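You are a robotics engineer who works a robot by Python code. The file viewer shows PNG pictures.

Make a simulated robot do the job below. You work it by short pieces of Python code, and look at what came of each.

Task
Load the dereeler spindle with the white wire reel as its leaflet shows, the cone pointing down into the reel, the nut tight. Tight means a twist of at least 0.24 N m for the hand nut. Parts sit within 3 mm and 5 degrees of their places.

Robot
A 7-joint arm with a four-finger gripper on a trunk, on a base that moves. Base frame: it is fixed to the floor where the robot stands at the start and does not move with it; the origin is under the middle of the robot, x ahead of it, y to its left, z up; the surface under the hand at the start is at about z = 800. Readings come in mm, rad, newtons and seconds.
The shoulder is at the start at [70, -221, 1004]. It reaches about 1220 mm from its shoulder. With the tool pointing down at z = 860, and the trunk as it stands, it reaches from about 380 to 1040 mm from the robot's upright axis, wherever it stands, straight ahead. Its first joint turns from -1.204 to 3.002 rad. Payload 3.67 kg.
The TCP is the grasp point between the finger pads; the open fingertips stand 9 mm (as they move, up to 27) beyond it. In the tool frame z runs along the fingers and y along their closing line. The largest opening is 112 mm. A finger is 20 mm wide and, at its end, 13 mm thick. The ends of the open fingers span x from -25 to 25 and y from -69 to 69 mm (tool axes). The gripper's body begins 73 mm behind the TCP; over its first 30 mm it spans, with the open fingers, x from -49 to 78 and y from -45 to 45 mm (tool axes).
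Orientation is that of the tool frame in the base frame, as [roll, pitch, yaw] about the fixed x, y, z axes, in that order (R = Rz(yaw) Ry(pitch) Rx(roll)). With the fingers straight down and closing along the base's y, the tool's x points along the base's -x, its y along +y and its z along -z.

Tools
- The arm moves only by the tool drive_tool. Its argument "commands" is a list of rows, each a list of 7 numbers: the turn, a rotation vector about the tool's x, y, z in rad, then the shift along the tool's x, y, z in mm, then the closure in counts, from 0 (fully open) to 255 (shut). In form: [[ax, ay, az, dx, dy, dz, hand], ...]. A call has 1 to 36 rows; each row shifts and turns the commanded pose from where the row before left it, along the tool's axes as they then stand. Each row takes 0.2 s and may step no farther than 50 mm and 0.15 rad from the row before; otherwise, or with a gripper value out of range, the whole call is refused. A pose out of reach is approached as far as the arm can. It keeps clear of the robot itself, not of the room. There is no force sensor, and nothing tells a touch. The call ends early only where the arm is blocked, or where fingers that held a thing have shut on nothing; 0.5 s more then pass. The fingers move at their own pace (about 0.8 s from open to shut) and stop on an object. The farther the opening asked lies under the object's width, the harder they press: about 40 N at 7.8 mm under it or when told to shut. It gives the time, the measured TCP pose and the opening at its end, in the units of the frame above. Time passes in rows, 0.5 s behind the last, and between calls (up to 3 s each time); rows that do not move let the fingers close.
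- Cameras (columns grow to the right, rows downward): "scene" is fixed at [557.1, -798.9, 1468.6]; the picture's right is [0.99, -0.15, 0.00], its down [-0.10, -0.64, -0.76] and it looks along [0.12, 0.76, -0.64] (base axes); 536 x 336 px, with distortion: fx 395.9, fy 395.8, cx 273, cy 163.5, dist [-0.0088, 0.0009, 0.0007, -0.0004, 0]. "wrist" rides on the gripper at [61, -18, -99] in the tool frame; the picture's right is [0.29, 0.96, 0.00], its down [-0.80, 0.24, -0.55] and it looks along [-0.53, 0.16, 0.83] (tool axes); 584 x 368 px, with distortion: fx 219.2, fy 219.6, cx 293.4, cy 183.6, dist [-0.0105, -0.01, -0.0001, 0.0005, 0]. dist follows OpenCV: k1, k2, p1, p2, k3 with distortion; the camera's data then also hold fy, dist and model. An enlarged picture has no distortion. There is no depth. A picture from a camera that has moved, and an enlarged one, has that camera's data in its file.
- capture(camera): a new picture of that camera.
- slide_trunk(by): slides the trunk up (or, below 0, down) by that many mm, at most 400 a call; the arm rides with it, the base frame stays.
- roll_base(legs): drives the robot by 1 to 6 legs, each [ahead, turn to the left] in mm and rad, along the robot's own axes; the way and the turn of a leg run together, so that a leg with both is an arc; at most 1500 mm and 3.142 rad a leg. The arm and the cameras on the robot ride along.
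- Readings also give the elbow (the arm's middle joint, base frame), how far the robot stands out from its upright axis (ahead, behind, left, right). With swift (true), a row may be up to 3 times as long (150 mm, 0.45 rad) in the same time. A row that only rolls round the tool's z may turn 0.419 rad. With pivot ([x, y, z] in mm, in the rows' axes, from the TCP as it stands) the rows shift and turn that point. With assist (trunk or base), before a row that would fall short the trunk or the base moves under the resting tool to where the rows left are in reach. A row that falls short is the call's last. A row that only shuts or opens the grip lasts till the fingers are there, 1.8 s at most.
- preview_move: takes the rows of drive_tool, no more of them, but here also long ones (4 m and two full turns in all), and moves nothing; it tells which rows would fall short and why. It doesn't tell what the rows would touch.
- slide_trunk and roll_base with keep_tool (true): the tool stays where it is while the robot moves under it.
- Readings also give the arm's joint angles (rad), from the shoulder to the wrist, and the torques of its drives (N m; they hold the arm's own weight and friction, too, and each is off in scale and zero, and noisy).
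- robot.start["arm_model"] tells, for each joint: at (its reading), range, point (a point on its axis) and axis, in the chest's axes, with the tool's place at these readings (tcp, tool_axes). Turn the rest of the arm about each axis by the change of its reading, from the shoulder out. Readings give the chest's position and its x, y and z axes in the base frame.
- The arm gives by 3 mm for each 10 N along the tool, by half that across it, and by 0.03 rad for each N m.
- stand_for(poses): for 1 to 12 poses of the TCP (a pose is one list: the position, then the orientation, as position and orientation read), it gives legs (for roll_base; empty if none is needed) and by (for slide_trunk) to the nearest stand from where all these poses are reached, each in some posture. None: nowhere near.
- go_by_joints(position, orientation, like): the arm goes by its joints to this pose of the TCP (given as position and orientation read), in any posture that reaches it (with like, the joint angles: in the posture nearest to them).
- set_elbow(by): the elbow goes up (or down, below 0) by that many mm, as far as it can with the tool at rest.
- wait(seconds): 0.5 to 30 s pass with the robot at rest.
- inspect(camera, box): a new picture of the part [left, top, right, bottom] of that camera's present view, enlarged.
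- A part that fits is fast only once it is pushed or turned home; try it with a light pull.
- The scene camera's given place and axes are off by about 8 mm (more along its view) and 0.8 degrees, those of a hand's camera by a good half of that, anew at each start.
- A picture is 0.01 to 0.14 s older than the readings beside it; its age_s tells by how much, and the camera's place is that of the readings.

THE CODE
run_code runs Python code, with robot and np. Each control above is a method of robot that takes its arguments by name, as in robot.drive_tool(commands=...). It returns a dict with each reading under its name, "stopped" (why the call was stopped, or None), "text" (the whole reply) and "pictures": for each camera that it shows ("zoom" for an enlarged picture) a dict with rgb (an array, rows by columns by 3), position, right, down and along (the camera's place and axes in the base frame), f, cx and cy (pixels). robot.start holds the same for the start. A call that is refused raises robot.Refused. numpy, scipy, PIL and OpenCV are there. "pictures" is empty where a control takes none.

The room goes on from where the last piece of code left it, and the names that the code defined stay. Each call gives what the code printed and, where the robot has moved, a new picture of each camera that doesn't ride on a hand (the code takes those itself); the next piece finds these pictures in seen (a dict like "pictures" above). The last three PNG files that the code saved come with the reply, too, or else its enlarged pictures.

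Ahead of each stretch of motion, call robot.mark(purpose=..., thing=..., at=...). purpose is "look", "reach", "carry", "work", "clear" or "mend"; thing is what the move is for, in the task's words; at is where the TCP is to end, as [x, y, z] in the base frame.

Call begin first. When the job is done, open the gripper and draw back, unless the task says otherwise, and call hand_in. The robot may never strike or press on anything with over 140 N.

Request:
begin()

```text
The code runs in /workdir/runs/start0.
t: 0.0
position: [634.4, 8.3, 1099.1]
orientation: [3.141, 0.0, 3.141]
finger_gap: 112.0
joint angles: [2.873, -0.009, 0.456, 1.777, -0.12, -1.121, 0.496]
joint torques: [26.63, 10.13, 1.05, -14.15, 0.06, 0.36, -0.27]
elbow: [238.1, -205.5, 1497.2]
trunk travel left (down, up): [-452.0, 388.0]
robot x, y, heading: [-1.9, -0.2, -0.003]
stands out: [700.0, 280.0, 300.0, 300.0]
chest position: [-0.1, 0.2, 1002.9]
chest axes: [[1.0, 0.0, -0.0001], [0.0, 1.0, 0.0002], [0.0001, -0.0002, 1.0]]
at 0 s; pictures: scene
```

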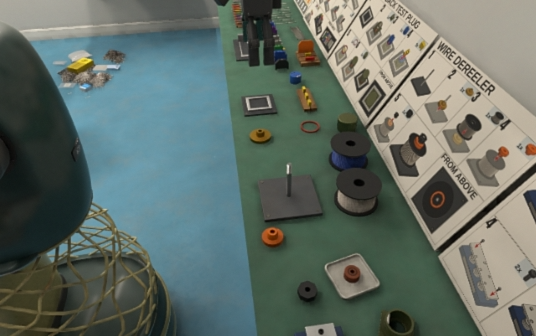

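```python
from PIL import Image
import cv2
print(robot.start.keys())
print(robot.start['arm_model'])
def save(p,name,scale=1):
    im=Image.fromarray(p['rgb'])
    if scale!=1: im=im.resize((im.width*scale,im.height*scale),Image.LANCZOS)
    im.save(name)
r=robot.inspect(camera='scene',box=[360,30,536,250]); save(r['pictures']['zoom'],'a.png'); print(r['text'])
r=robot.inspect(camera='scene',box=[230,100,420,330]); save(r['pictures']['zoom'],'b.png')
r=robot.capture(camera='wrist'); save(r['pictures']['wrist'],'c.png',2); print({k:v for k,v in r['pictures']['wrist'].items() if k!='rgb'})
```

```text
dict_keys(['stopped', 'text', 't', 'position', 'orientation', 'finger_gap', 'joint angles', 'joint torques', 'elbow', 'trunk travel left (down, up)', 'robot x, y, heading', 'stands out', 'chest position', 'chest axes', 'pictures', 'arm_model'])
{'at': [2.87351, -0.00942, 0.45588, 1.77727, -0.12095, -1.1212, 0.49602], 'range': [[-1.15192, 2.96706], [-0.40143, 2.56563], [-2.56563, 2.56563], [0.03491, 2.51327], [-2.86234, 2.86234], [-2.00713, 2.00713], [-3.00197, 3.00197]], 'point': [[69.9, -136.0, 0.1], [69.9, -221.3, 0.1], [111.2, -219.8, 150.6], [239.1, -200.2, 492.7], [376.8, -130.7, 458.7], [635.3, 9.3, 316.9], [635.3, 9.3, 261.9]], 'axis': [[0.0, -1.0, 0.0002], [0.9643, 0.0, -0.2648], [0.2647, 0.0095, 0.9643], [-0.4268, 0.8978, 0.1083], [0.7921, 0.429, -0.4343], [0.4764, -0.8792, 0.0004], [0.0005, -0.0002, -1.0]], 'slides': [False, False, False, False, False, False, False], 'tcp': [635.4, 9.2, 95.4], 'tool_axes': [[-1.0, -0.0005, -0.0005], [-0.0005, 1.0, -0.0002], [0.0005, -0.0002, -1.0]]}
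1.50 times; it has an f, cx and cy of its own
{'position': array([ 571.7,   -9.7, 1199.5]), 'right': array([-0.2879,  0.9576,  0.0013]), 'down': array([0.7966, 0.2387, 0.5554]), 'along': array([ 0.5316,  0.161 , -0.8316]), 'f': 219.2, 'cx': 293.4, 'cy': 183.6, 'fy': 219.6, 'dist': array([-0.0105, -0.01  , -0.0001,  0.0005,  0.    ]), 'model': 'radial', 'age_s': 0.049}
at 0 s; pictures: a.png, b.png, c.png
```

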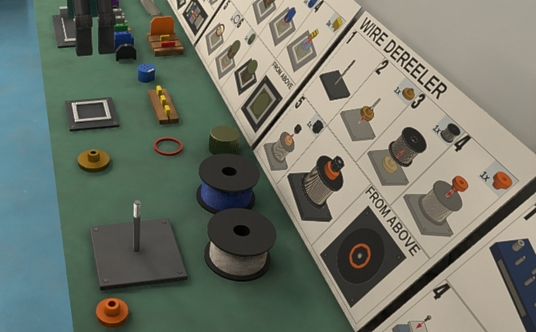

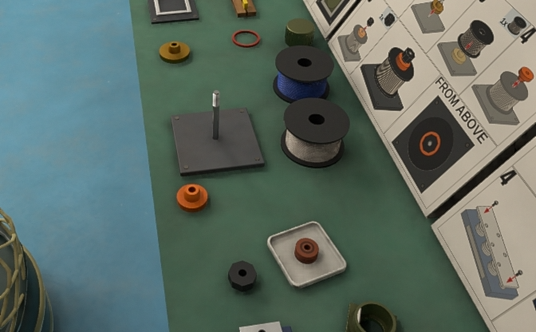

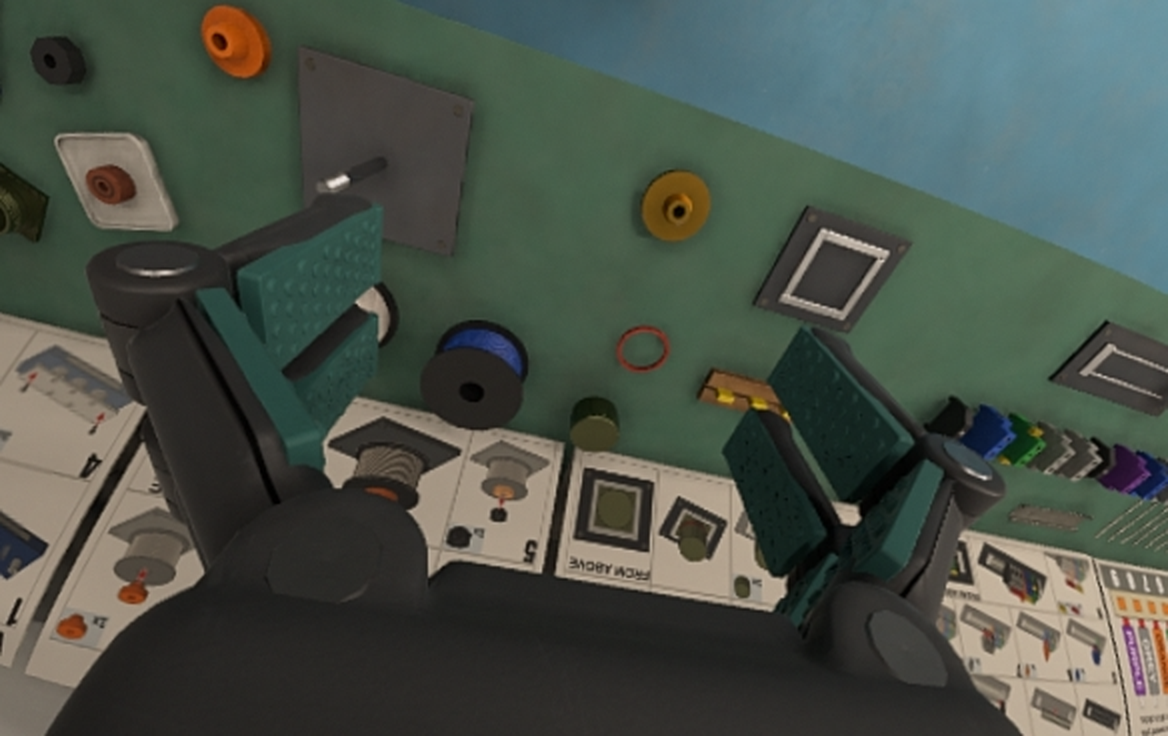

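```python
def zoom(cam,box,name=None,scale=2):
    r=robot.inspect(camera=cam,box=box); p=r['pictures']['zoom']
    if name: save(p,name,scale)
    return p
zoom('scene',[405,55,494,111],'a.png')
zoom('scene',[420,85,509,141],'b.png')
zoom('scene',[447,130,536,186],'c.png')
```

```text
at 0 s; pictures: a.png, b.png, c.png
```

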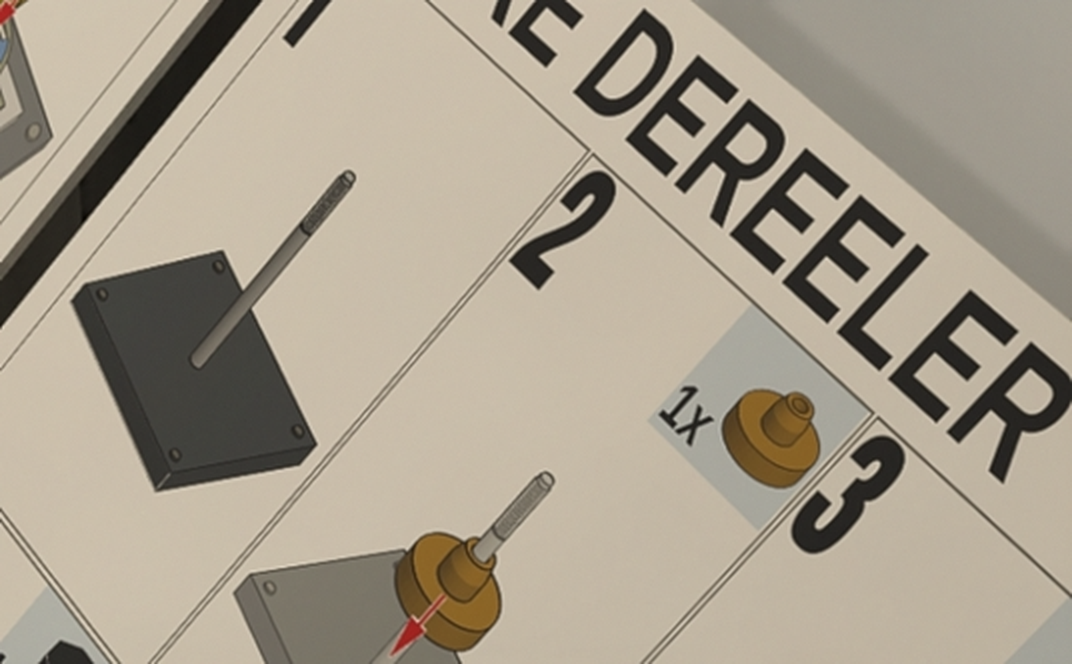

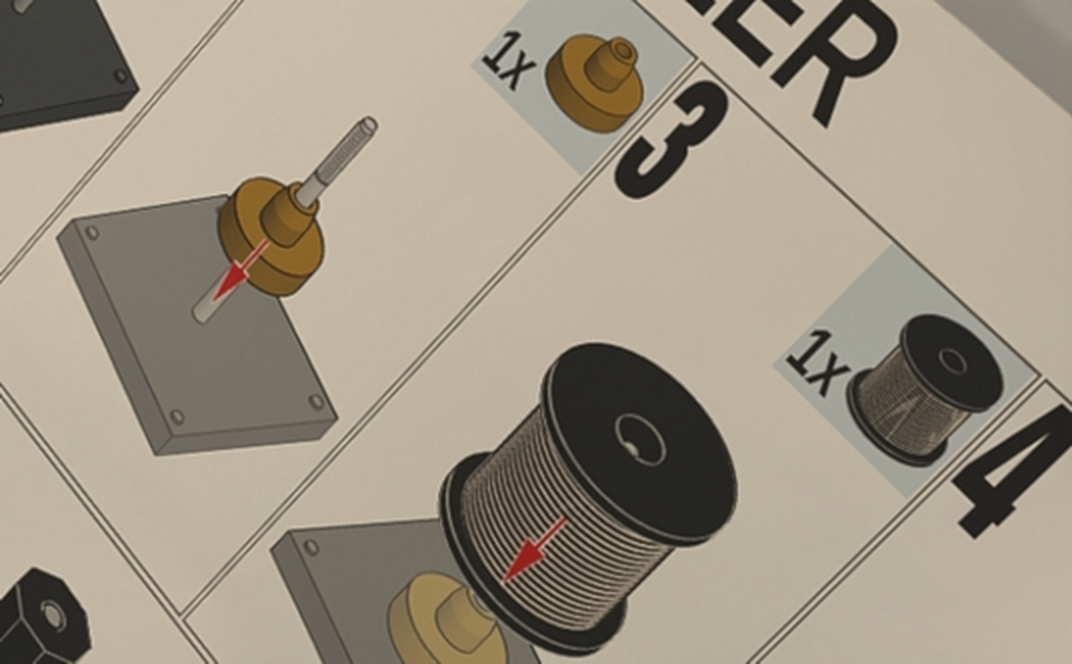

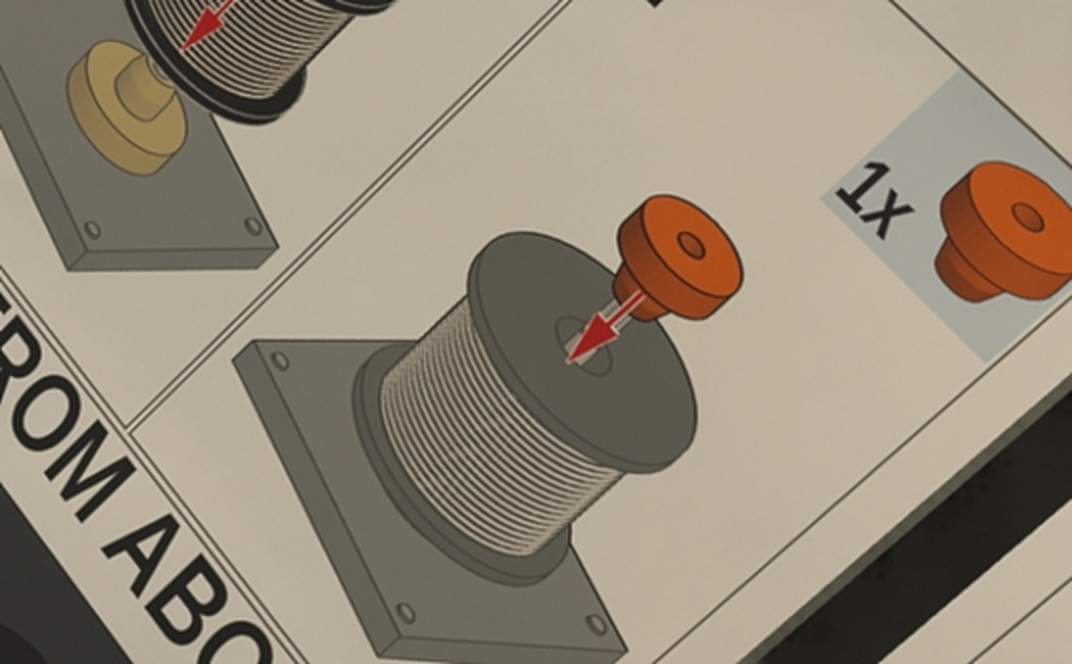

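```python
zoom('scene',[355,92,444,148],'a.png')
zoom('scene',[365,125,454,181],'b.png')
zoom('scene',[390,165,490,235],'c.png')
```

```text
at 0 s; pictures: a.png, b.png, c.png
```

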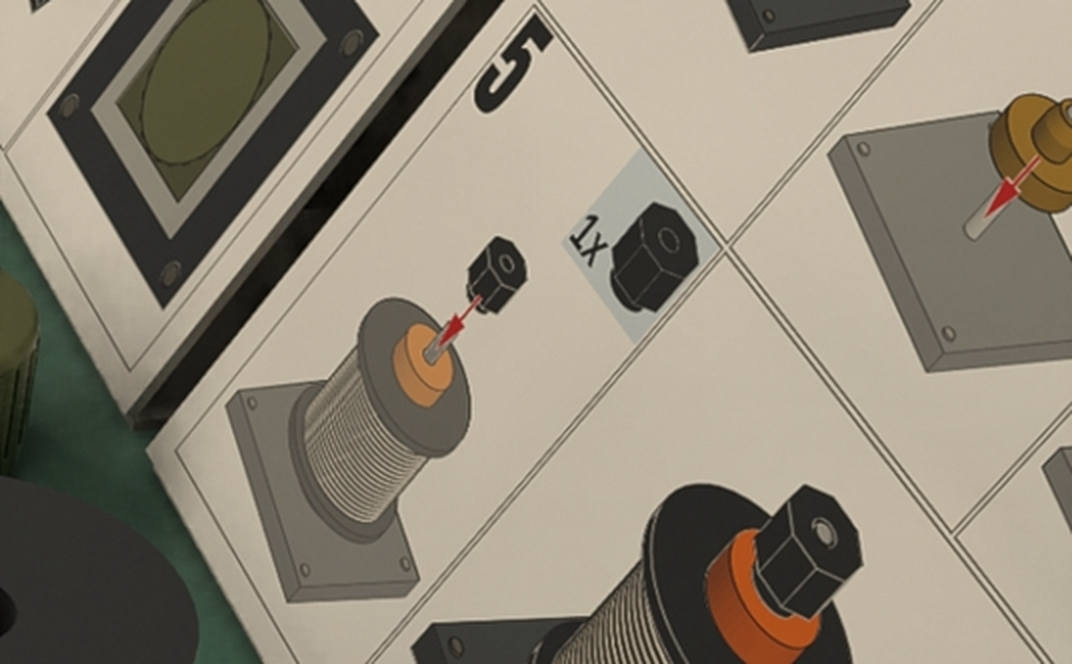

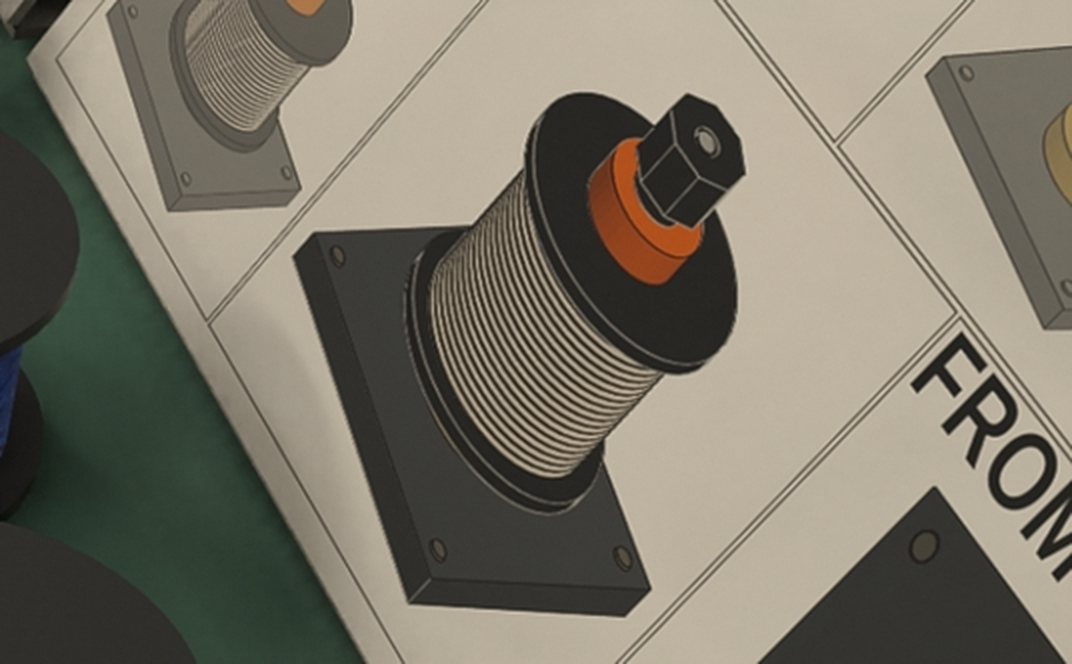

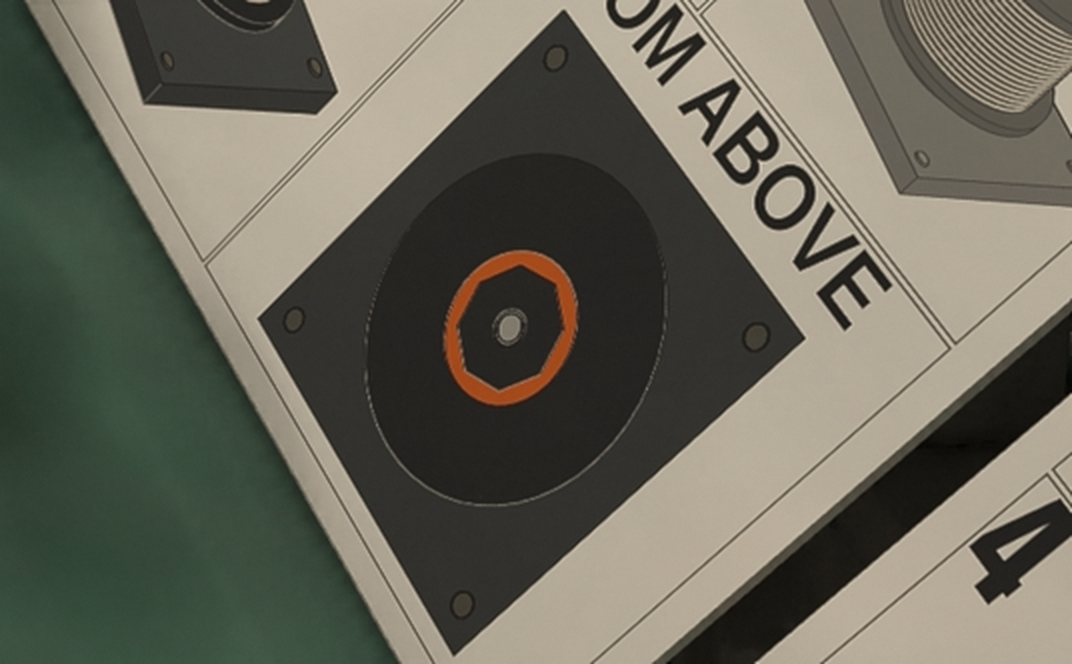

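```python
Z={}
Z['gold']=zoom('scene',[225,108,314,164],'a.png')
Z['orange']=zoom('scene',[230,205,319,261],'b.png')
Z['nut']=zoom('scene',[290,250,379,306],'c.png')
```

```text
at 0 s; pictures: a.png, b.png, c.png
```

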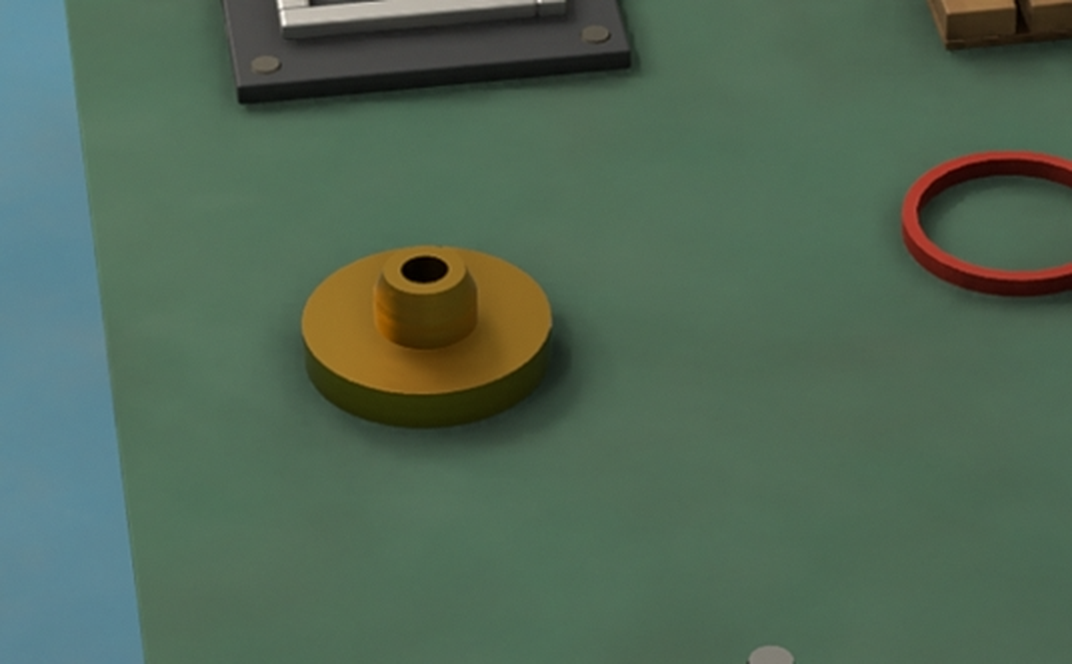

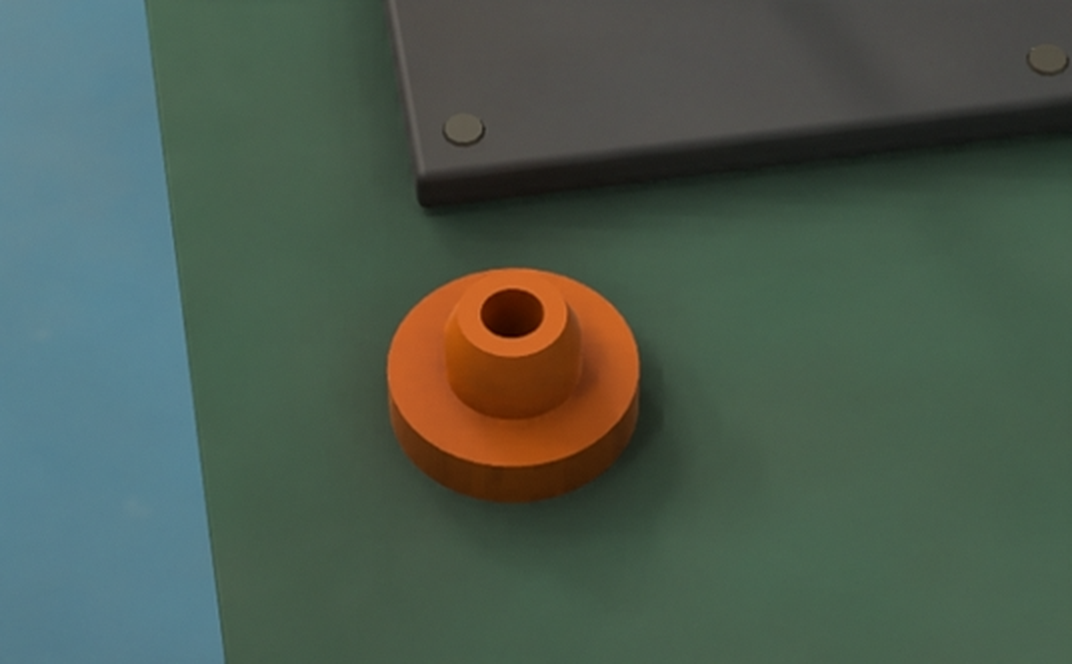

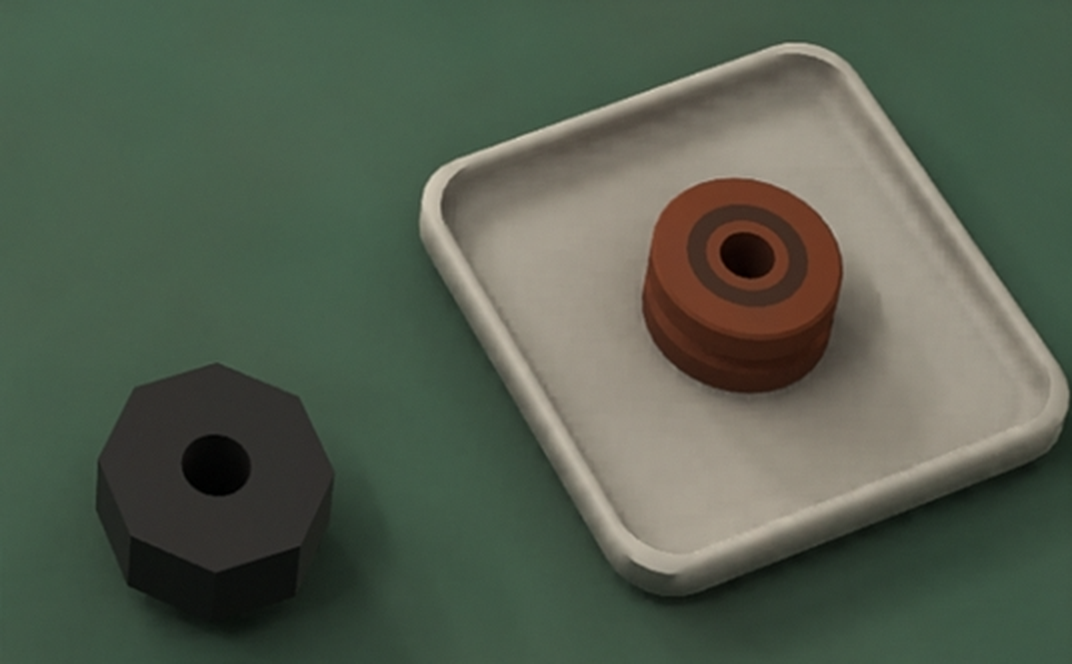

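```python
Z['spindle']=zoom('scene',[240,158,340,222],'a.png')
Z['reel']=zoom('scene',[310,160,400,218],'b.png')
Z['hand']=zoom('scene',[200,0,320,75],'c.png')
```

```text
at 0 s; pictures: a.png, b.png, c.png
```

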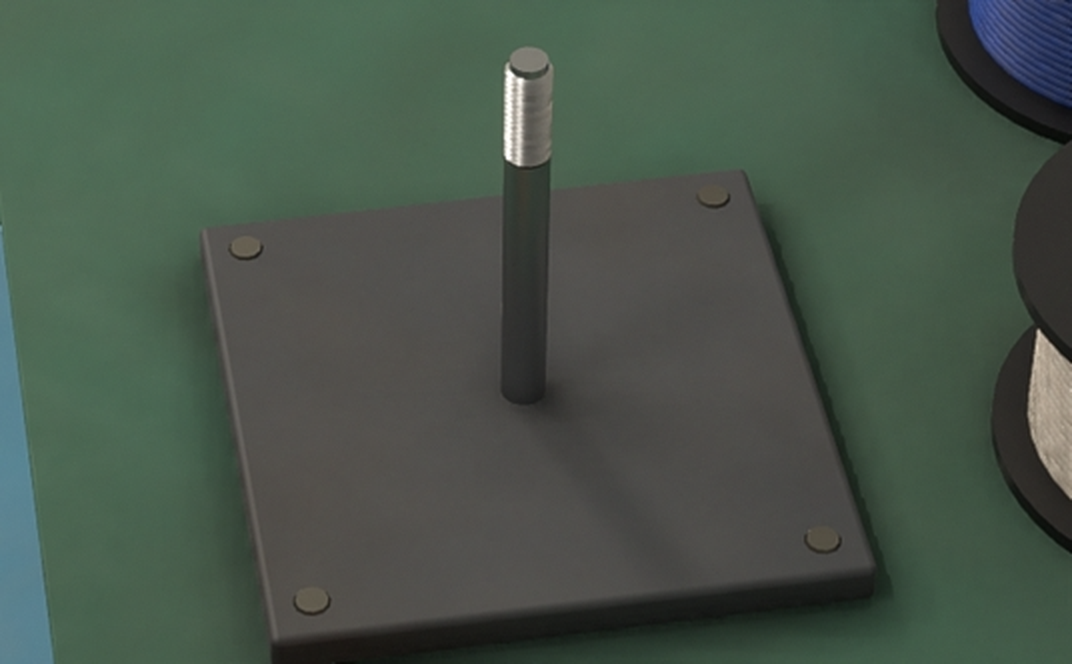

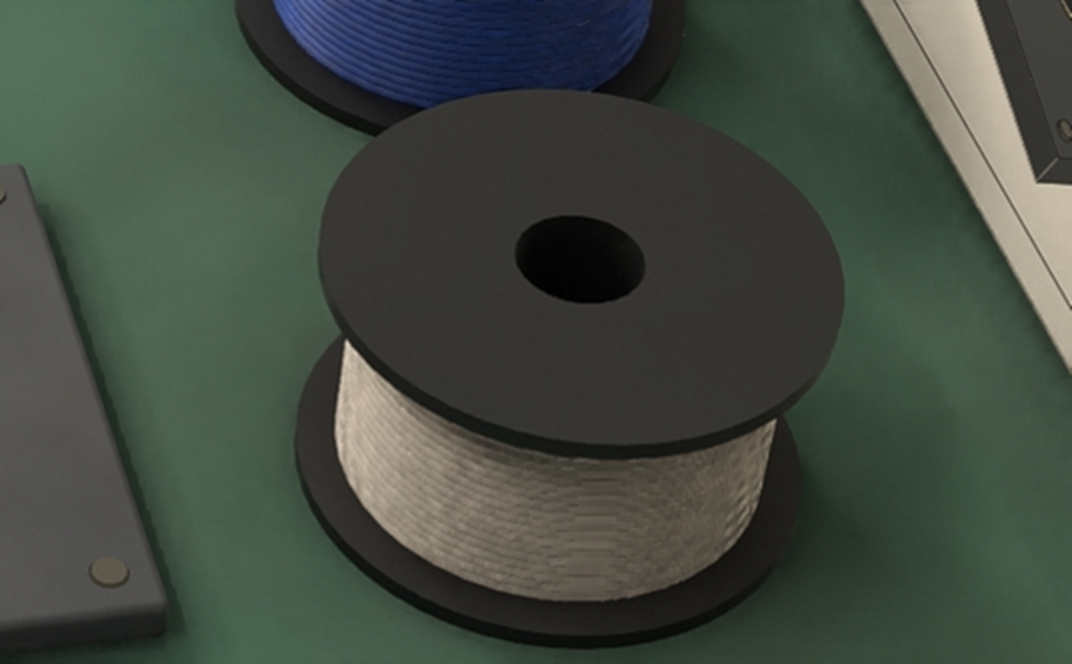

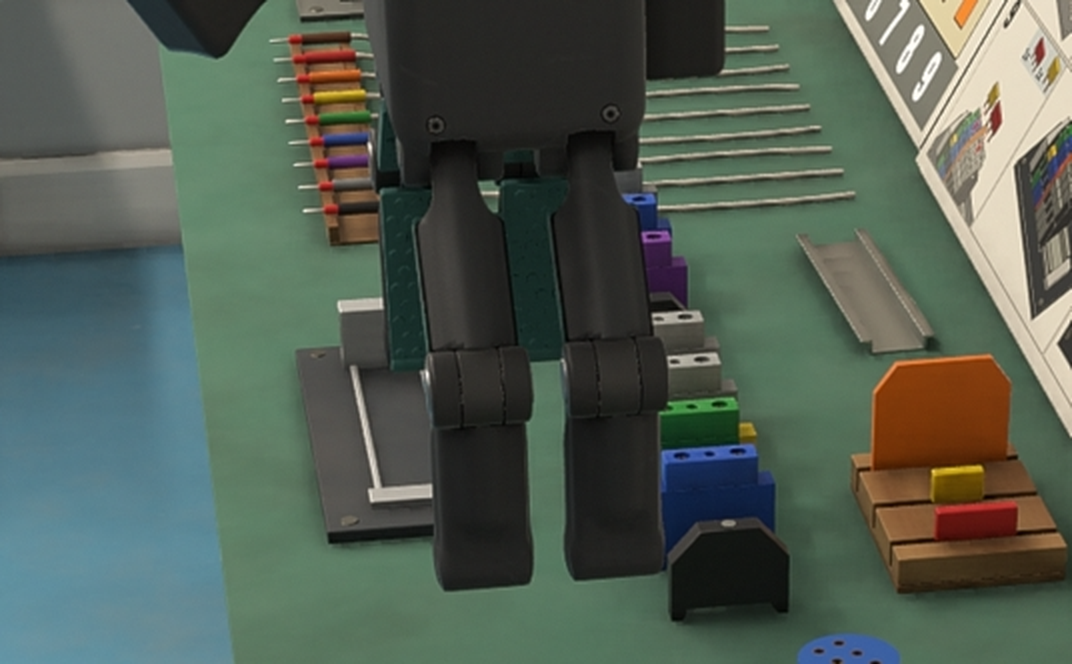

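```python
W={}
W['gold']=zoom('wrist',[290,72,388,134],'a.png')
W['spindle']=zoom('wrist',[95,15,275,130],'b.png')
W['orange']=zoom('wrist',[5,0,145,88],'c.png')
W0=robot.capture(camera='wrist')['pictures']['wrist']
S0=robot.capture(camera='scene')['pictures']['scene']
for k in W: print({a:v for a,v in W[k].items() if a!='rgb'})
print({a:v for a,v in S0.items() if a!='rgb'})
print({a:v for a,v in Z['gold'].items() if a!='rgb'})
```

```text
{'position': array([ 571.7,   -9.7, 1199.5]), 'right': array([-0.2879,  0.9576,  0.0013]), 'down': array([0.7966, 0.2387, 0.5554]), 'along': array([ 0.5316,  0.161 , -0.8316]), 'f': 1299.4, 'cx': 20.0, 'cy': 665.0, 'age_s': 0.049}
{'position': array([ 571.7,   -9.7, 1199.5]), 'right': array([-0.2879,  0.9576,  0.0013]), 'down': array([0.7966, 0.2387, 0.5554]), 'along': array([ 0.5316,  0.161 , -0.8316]), 'f': 670.2, 'cx': 636.4, 'cy': 536.0, 'age_s': 0.049}
{'position': array([ 571.7,   -9.7, 1199.5]), 'right': array([-0.2879,  0.9576,  0.0013]), 'down': array([0.7966, 0.2387, 0.5554]), 'along': array([ 0.5316,  0.161 , -0.8316]), 'f': 674.6, 'cx': 1046.3, 'cy': 666.4, 'age_s': 0.049}
{'position': array([ 557.1, -798.9, 1468.6]), 'right': array([ 0.9883, -0.1527,  0.    ]), 'down': array([-0.0985, -0.6372, -0.7644]), 'along': array([ 0.1167,  0.7554, -0.6448]), 'f': 395.9, 'cx': 273.0, 'cy': 163.5, 'fy': 395.8, 'dist': array([-0.0088,  0.0009,  0.0007, -0.0004,  0.    ]), 'model': 'radial', 'age_s': 0.033}
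{'position': array([ 557.1, -798.9, 1468.6]), 'right': array([ 0.9883, -0.1527,  0.    ]), 'down': array([-0.0985, -0.6372, -0.7644]), 'along': array([ 0.1167,  0.7554, -0.6448]), 'f': 2342.0, 'cx': 288.5, 'cy': 328.8, 'age_s': 0.033}
at 0 s; pictures: a.png, b.png, c.png
```

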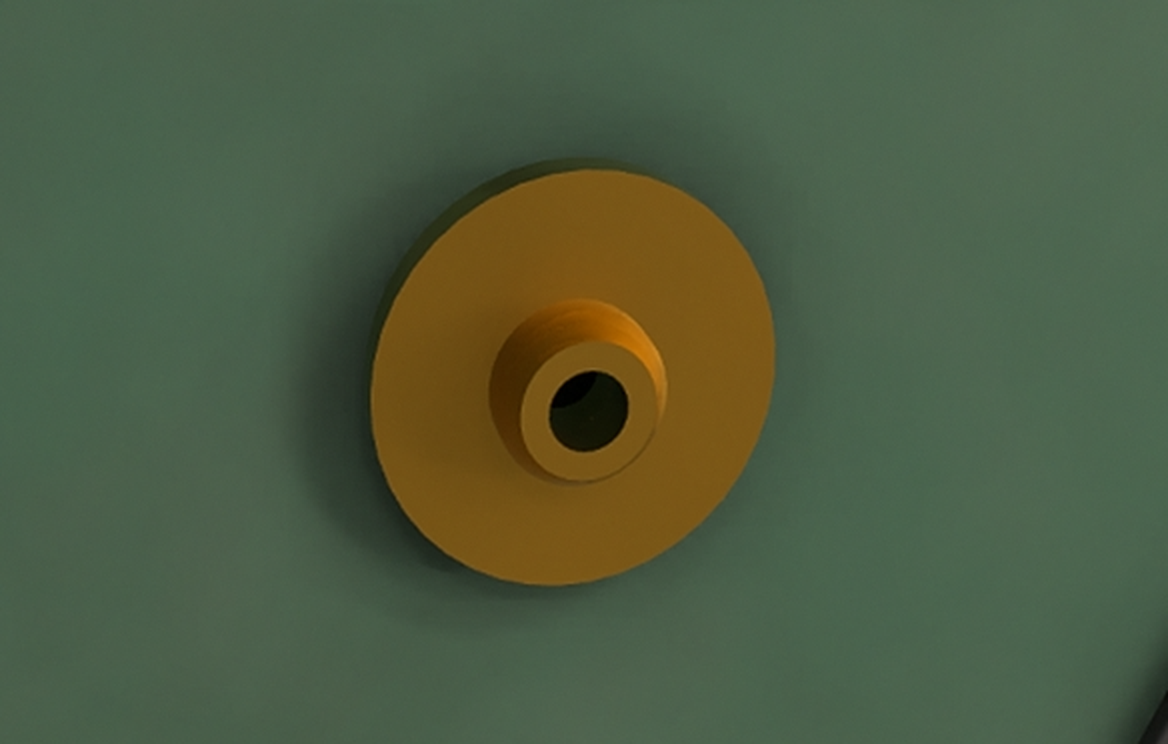

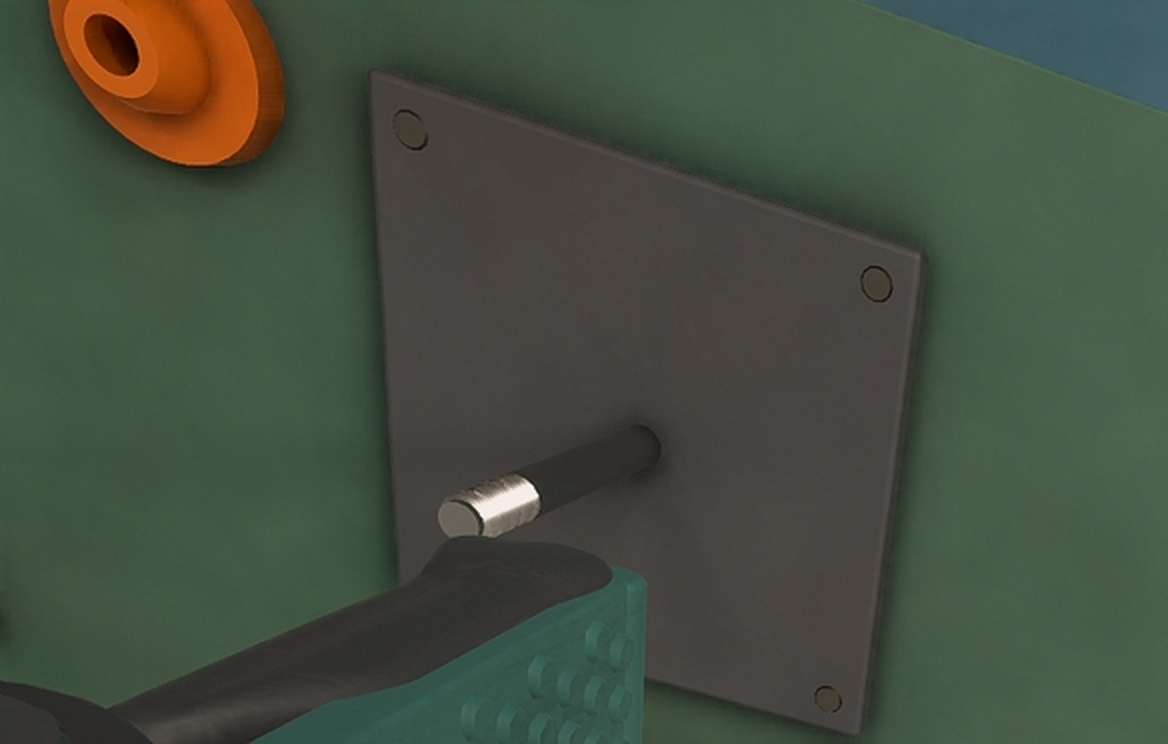

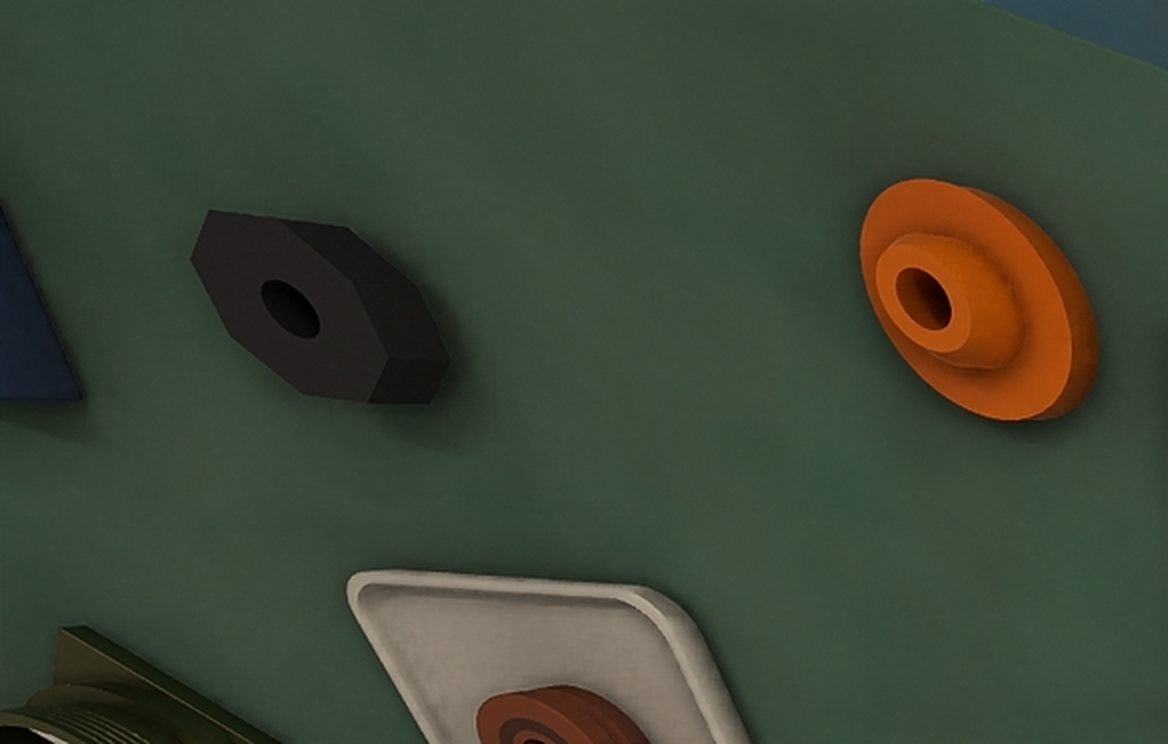

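```python
from scipy.spatial.transform import Rotation as Rot
from scipy.optimize import least_squares
np.set_printoptions(precision=3,suppress=True,linewidth=160)
def ray(p,U,V,s=2):
    u=(U+0.5)/s-0.5; v=(V+0.5)/s-0.5
    if 'dist' in p:
        K=np.array([[p['f'],0,p['cx']],[0,p['fy'],p['cy']],[0,0,1]])
        x,y=cv2.undistortPoints(np.array([[[u,v]]],float),K,np.array(p['dist'],float))[0,0]
    else:
        x=(u-p['cx'])/p['f']; y=(v-p['cy'])/p['f']
    d=x*np.array(p['right'])+y*np.array(p['down'])+np.array(p['along'])
    return np.array(p['position'],float), d/np.linalg.norm(d)
def tri(*rays):
    A=np.zeros((3,3)); b=np.zeros(3)
    for o,d in rays:
        M=np.eye(3)-np.outer(d,d); A+=M; b+=M@o
    X=np.linalg.solve(A,b)
    return X,[round(float(np.linalg.norm(np.cross(X-o,d))),2) for o,d in rays]
def onz(r,z):
    o,d=r; return o+d*(z-o[2])/d[2]
pairs={
'gold_top':((Z['gold'],424,269),(W['gold'],589,411)),
'sp_top':((Z['spindle'],529,60),(W['spindle'],458,519)),
'b1':((Z['spindle'],311,599),(W['spindle'],409,130)),
'b2':((Z['spindle'],246,246),(W['spindle'],876,284)),
'b3':((Z['spindle'],713,195),(W['spindle'],827,699)),
'or_top':((Z['orange'],512,313),(W['orange'],923,298)),
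'nut_top':((Z['nut'],216,465),(W['orange'],290,308)),
}
for k,(a,b) in pairs.items():
    print(k,*tri(ray(*a),ray(*b)))
```

```text
gold_top [649.076  90.961 830.706] [9.41, 9.41]
sp_top [ 684.556 -152.891  908.7  ] [8.87, 8.87]
b1 [ 629.663 -207.705  812.595] [8.19, 8.19]
b2 [629.781 -97.404 814.473] [8.72, 8.72]
b3 [741.292 -97.737 812.31 ] [9.74, 9.74]
or_top [ 630.491 -263.878  825.213] [8.17, 8.17]
nut_top [ 674.354 -405.332  818.929] [8.14, 8.14]
at 0 s; pictures: none, as the robot has not moved
```

```python
W['fL']=zoom('wrist',[40,90,250,230],'a.png')
W['fR']=zoom('wrist',[330,155,520,300],'b.png')
W['mid']=zoom('wrist',[200,150,360,235],'c.png')
```

```text
at 0 s; pictures: a.png, b.png, c.png
```

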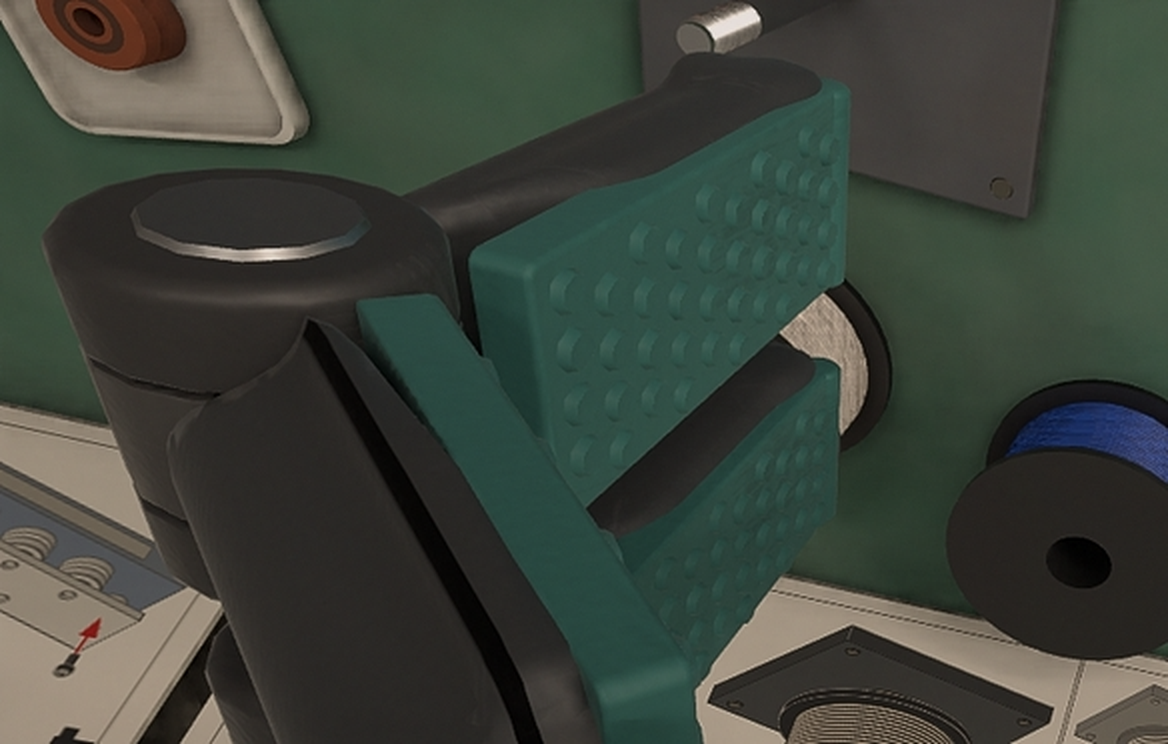

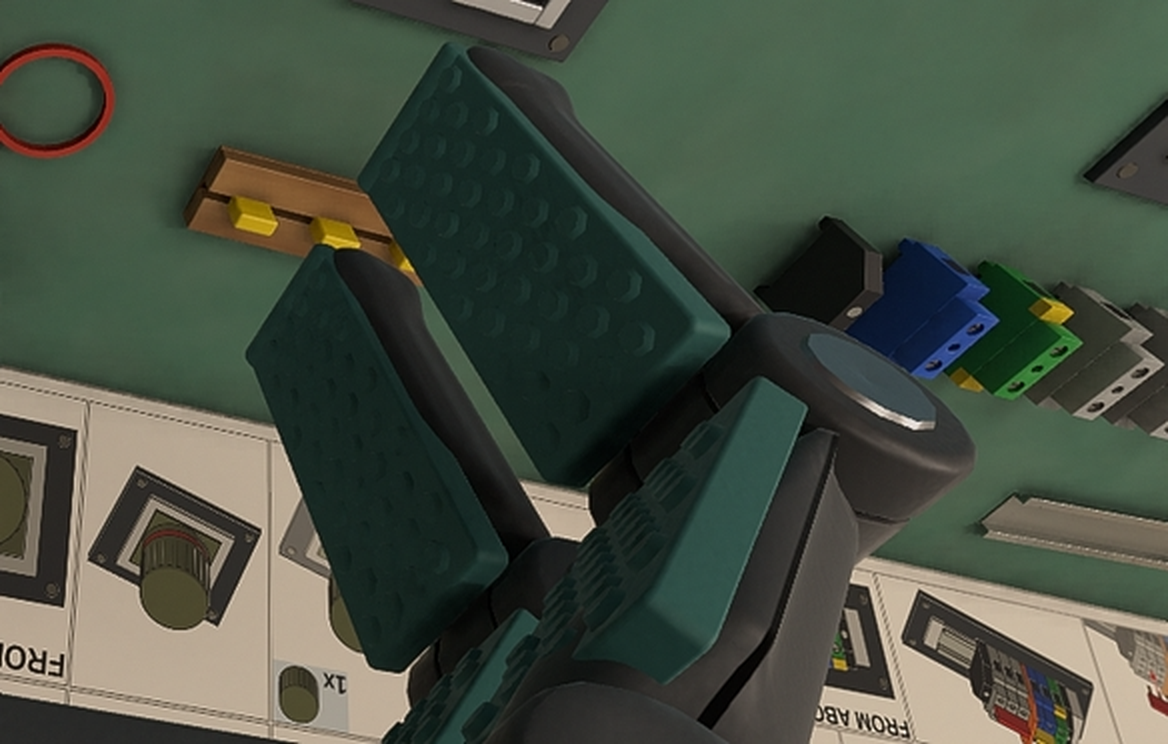

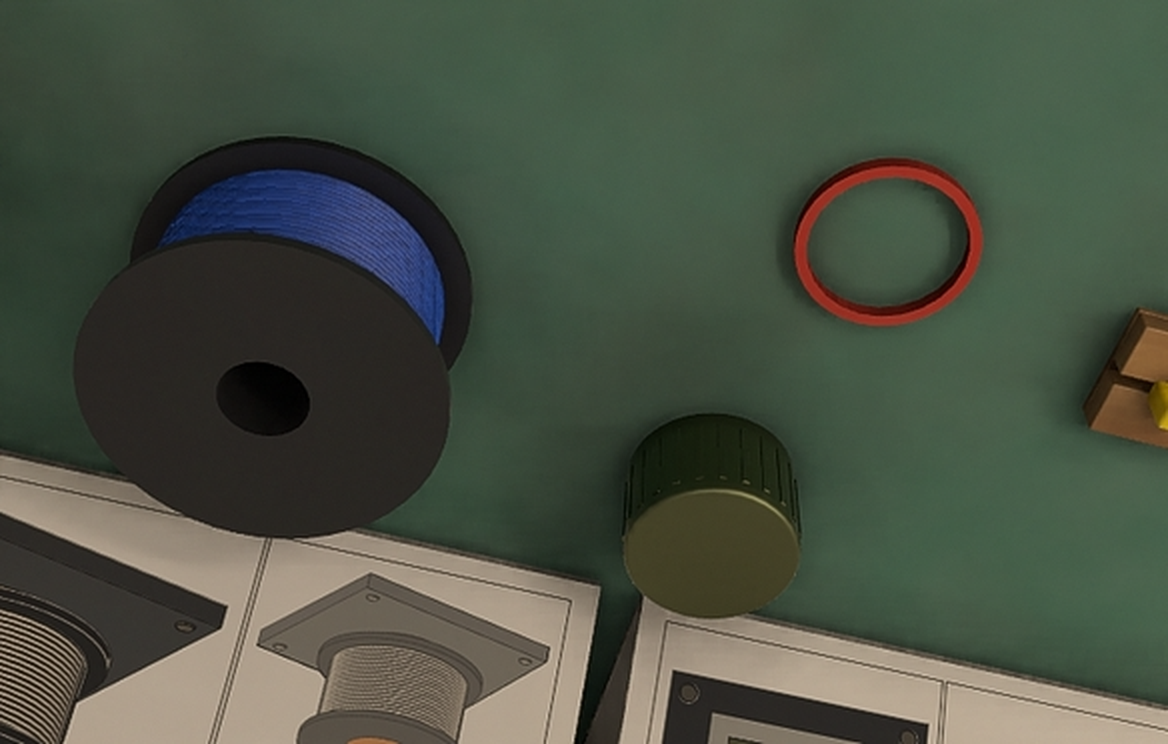

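```python
from scipy.ndimage import map_coordinates, gaussian_filter
def orth(M):
    U,_,Vt=np.linalg.svd(M); return U@Vt
CAL={'scene':np.zeros(6),'wrist':np.zeros(6)}
def camname(p): return 'scene' if abs(p['position'][1]+798.9)<0.2 and abs(p['position'][2]-1468.6)<0.2 else 'wrist'
def nom(p): return orth(np.array([p['right'],p['down'],p['along']],float).T), np.array(p['position'],float)
def pose(p,cal=None):
    R,t=nom(p); c=(cal or CAL)[camname(p)]
    return R@Rot.from_rotvec(c[:3]).as_matrix(), t+R@c[3:]
def norm_xy(p,U,V,s=2):
    u=(U+0.5)/s-0.5; v=(V+0.5)/s-0.5
    if 'dist' in p:
        K=np.array([[p['f'],0,p['cx']],[0,p['fy'],p['cy']],[0,0,1]])
        return cv2.undistortPoints(np.array([[[u,v]]],float),K,np.array(p['dist'],float))[0,0]
    return np.array([(u-p['cx'])/p['f'],(v-p['cy'])/p['f']])
def ray(p,U,V,s=2):
    R,t=pose(p); d=R@np.r_[norm_xy(p,U,V,s),1]; return t,d/np.linalg.norm(d)
def proj(p,X):
    R,t=pose(p); X=np.asarray(X,float); Y=(X-t)@R
    x=Y[...,0]/Y[...,2]; y=Y[...,1]/Y[...,2]
    if 'dist' in p:
        k1,k2,p1,p2,k3=p['dist']; r2=x*x+y*y; g=1+k1*r2+k2*r2*r2
        x,y=x*g+2*p1*x*y+p2*(r2+2*x*x), y*g+p1*(r2+2*y*y)+2*p2*x*y
        return np.stack([p['f']*x+p['cx'],p['fy']*y+p['cy']],-1)
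    return np.stack([p['f']*x+p['cx'],p['f']*y+p['cy']],-1)
ST=robot.start
def toolpose(r=None):
    r=r or ST
    return Rot.from_euler('xyz',r['orientation']).as_matrix(), np.array(r['position'],float)
Rt,tt=toolpose(); Rc,tc=nom(W0)
R_tc=Rt.T@Rc; t_tc=Rt.T@(tc-tt); print(R_tc,t_tc, ST['orientation'],ST['position'])
for k,sg in (('fL',-1),('fR',1)):
    for x in (25,5,-5,-25):
        print(k,x,proj(W[k],tt+Rt@np.array([x,sg*56,9]))*2+0.5)
for x in (25,5,-5,-25):
    print('scene',x,proj(Z['hand'],tt+Rt@np.array([x,-66,9]))*2+0.5)
Z['fix']=zoom('scene',[225,82,325,145],'a.png')
Z['blue']=zoom('scene',[300,110,400,173],'b.png')
W['fix']=zoom('wrist',[360,95,480,172],'c.png')
```

```text
[[ 0.288 -0.796 -0.531]
 [ 0.957  0.24   0.161]
 [-0.001 -0.555  0.832]] [  62.689  -17.978 -100.411] [3.141, 0.0, 3.141] [634.4, 8.3, 1099.1]
fL 25 [868.214  75.051]
fL 5 [858.831 268.   ]
fL -5 [854.758 351.747]
fL -25 [847.601 498.93 ]
fR 25 [440.854  30.036]
fR 5 [351.471 169.281]
fR -5 [311.911 230.909]
fR -25 [241.229 341.02 ]
scene 25 [386.239 634.372]
scene 5 [471.777 628.273]
scene -5 [514.362 625.236]
scene -25 [599.169 619.189]
at 0 s; pictures: a.png, b.png, c.png
```

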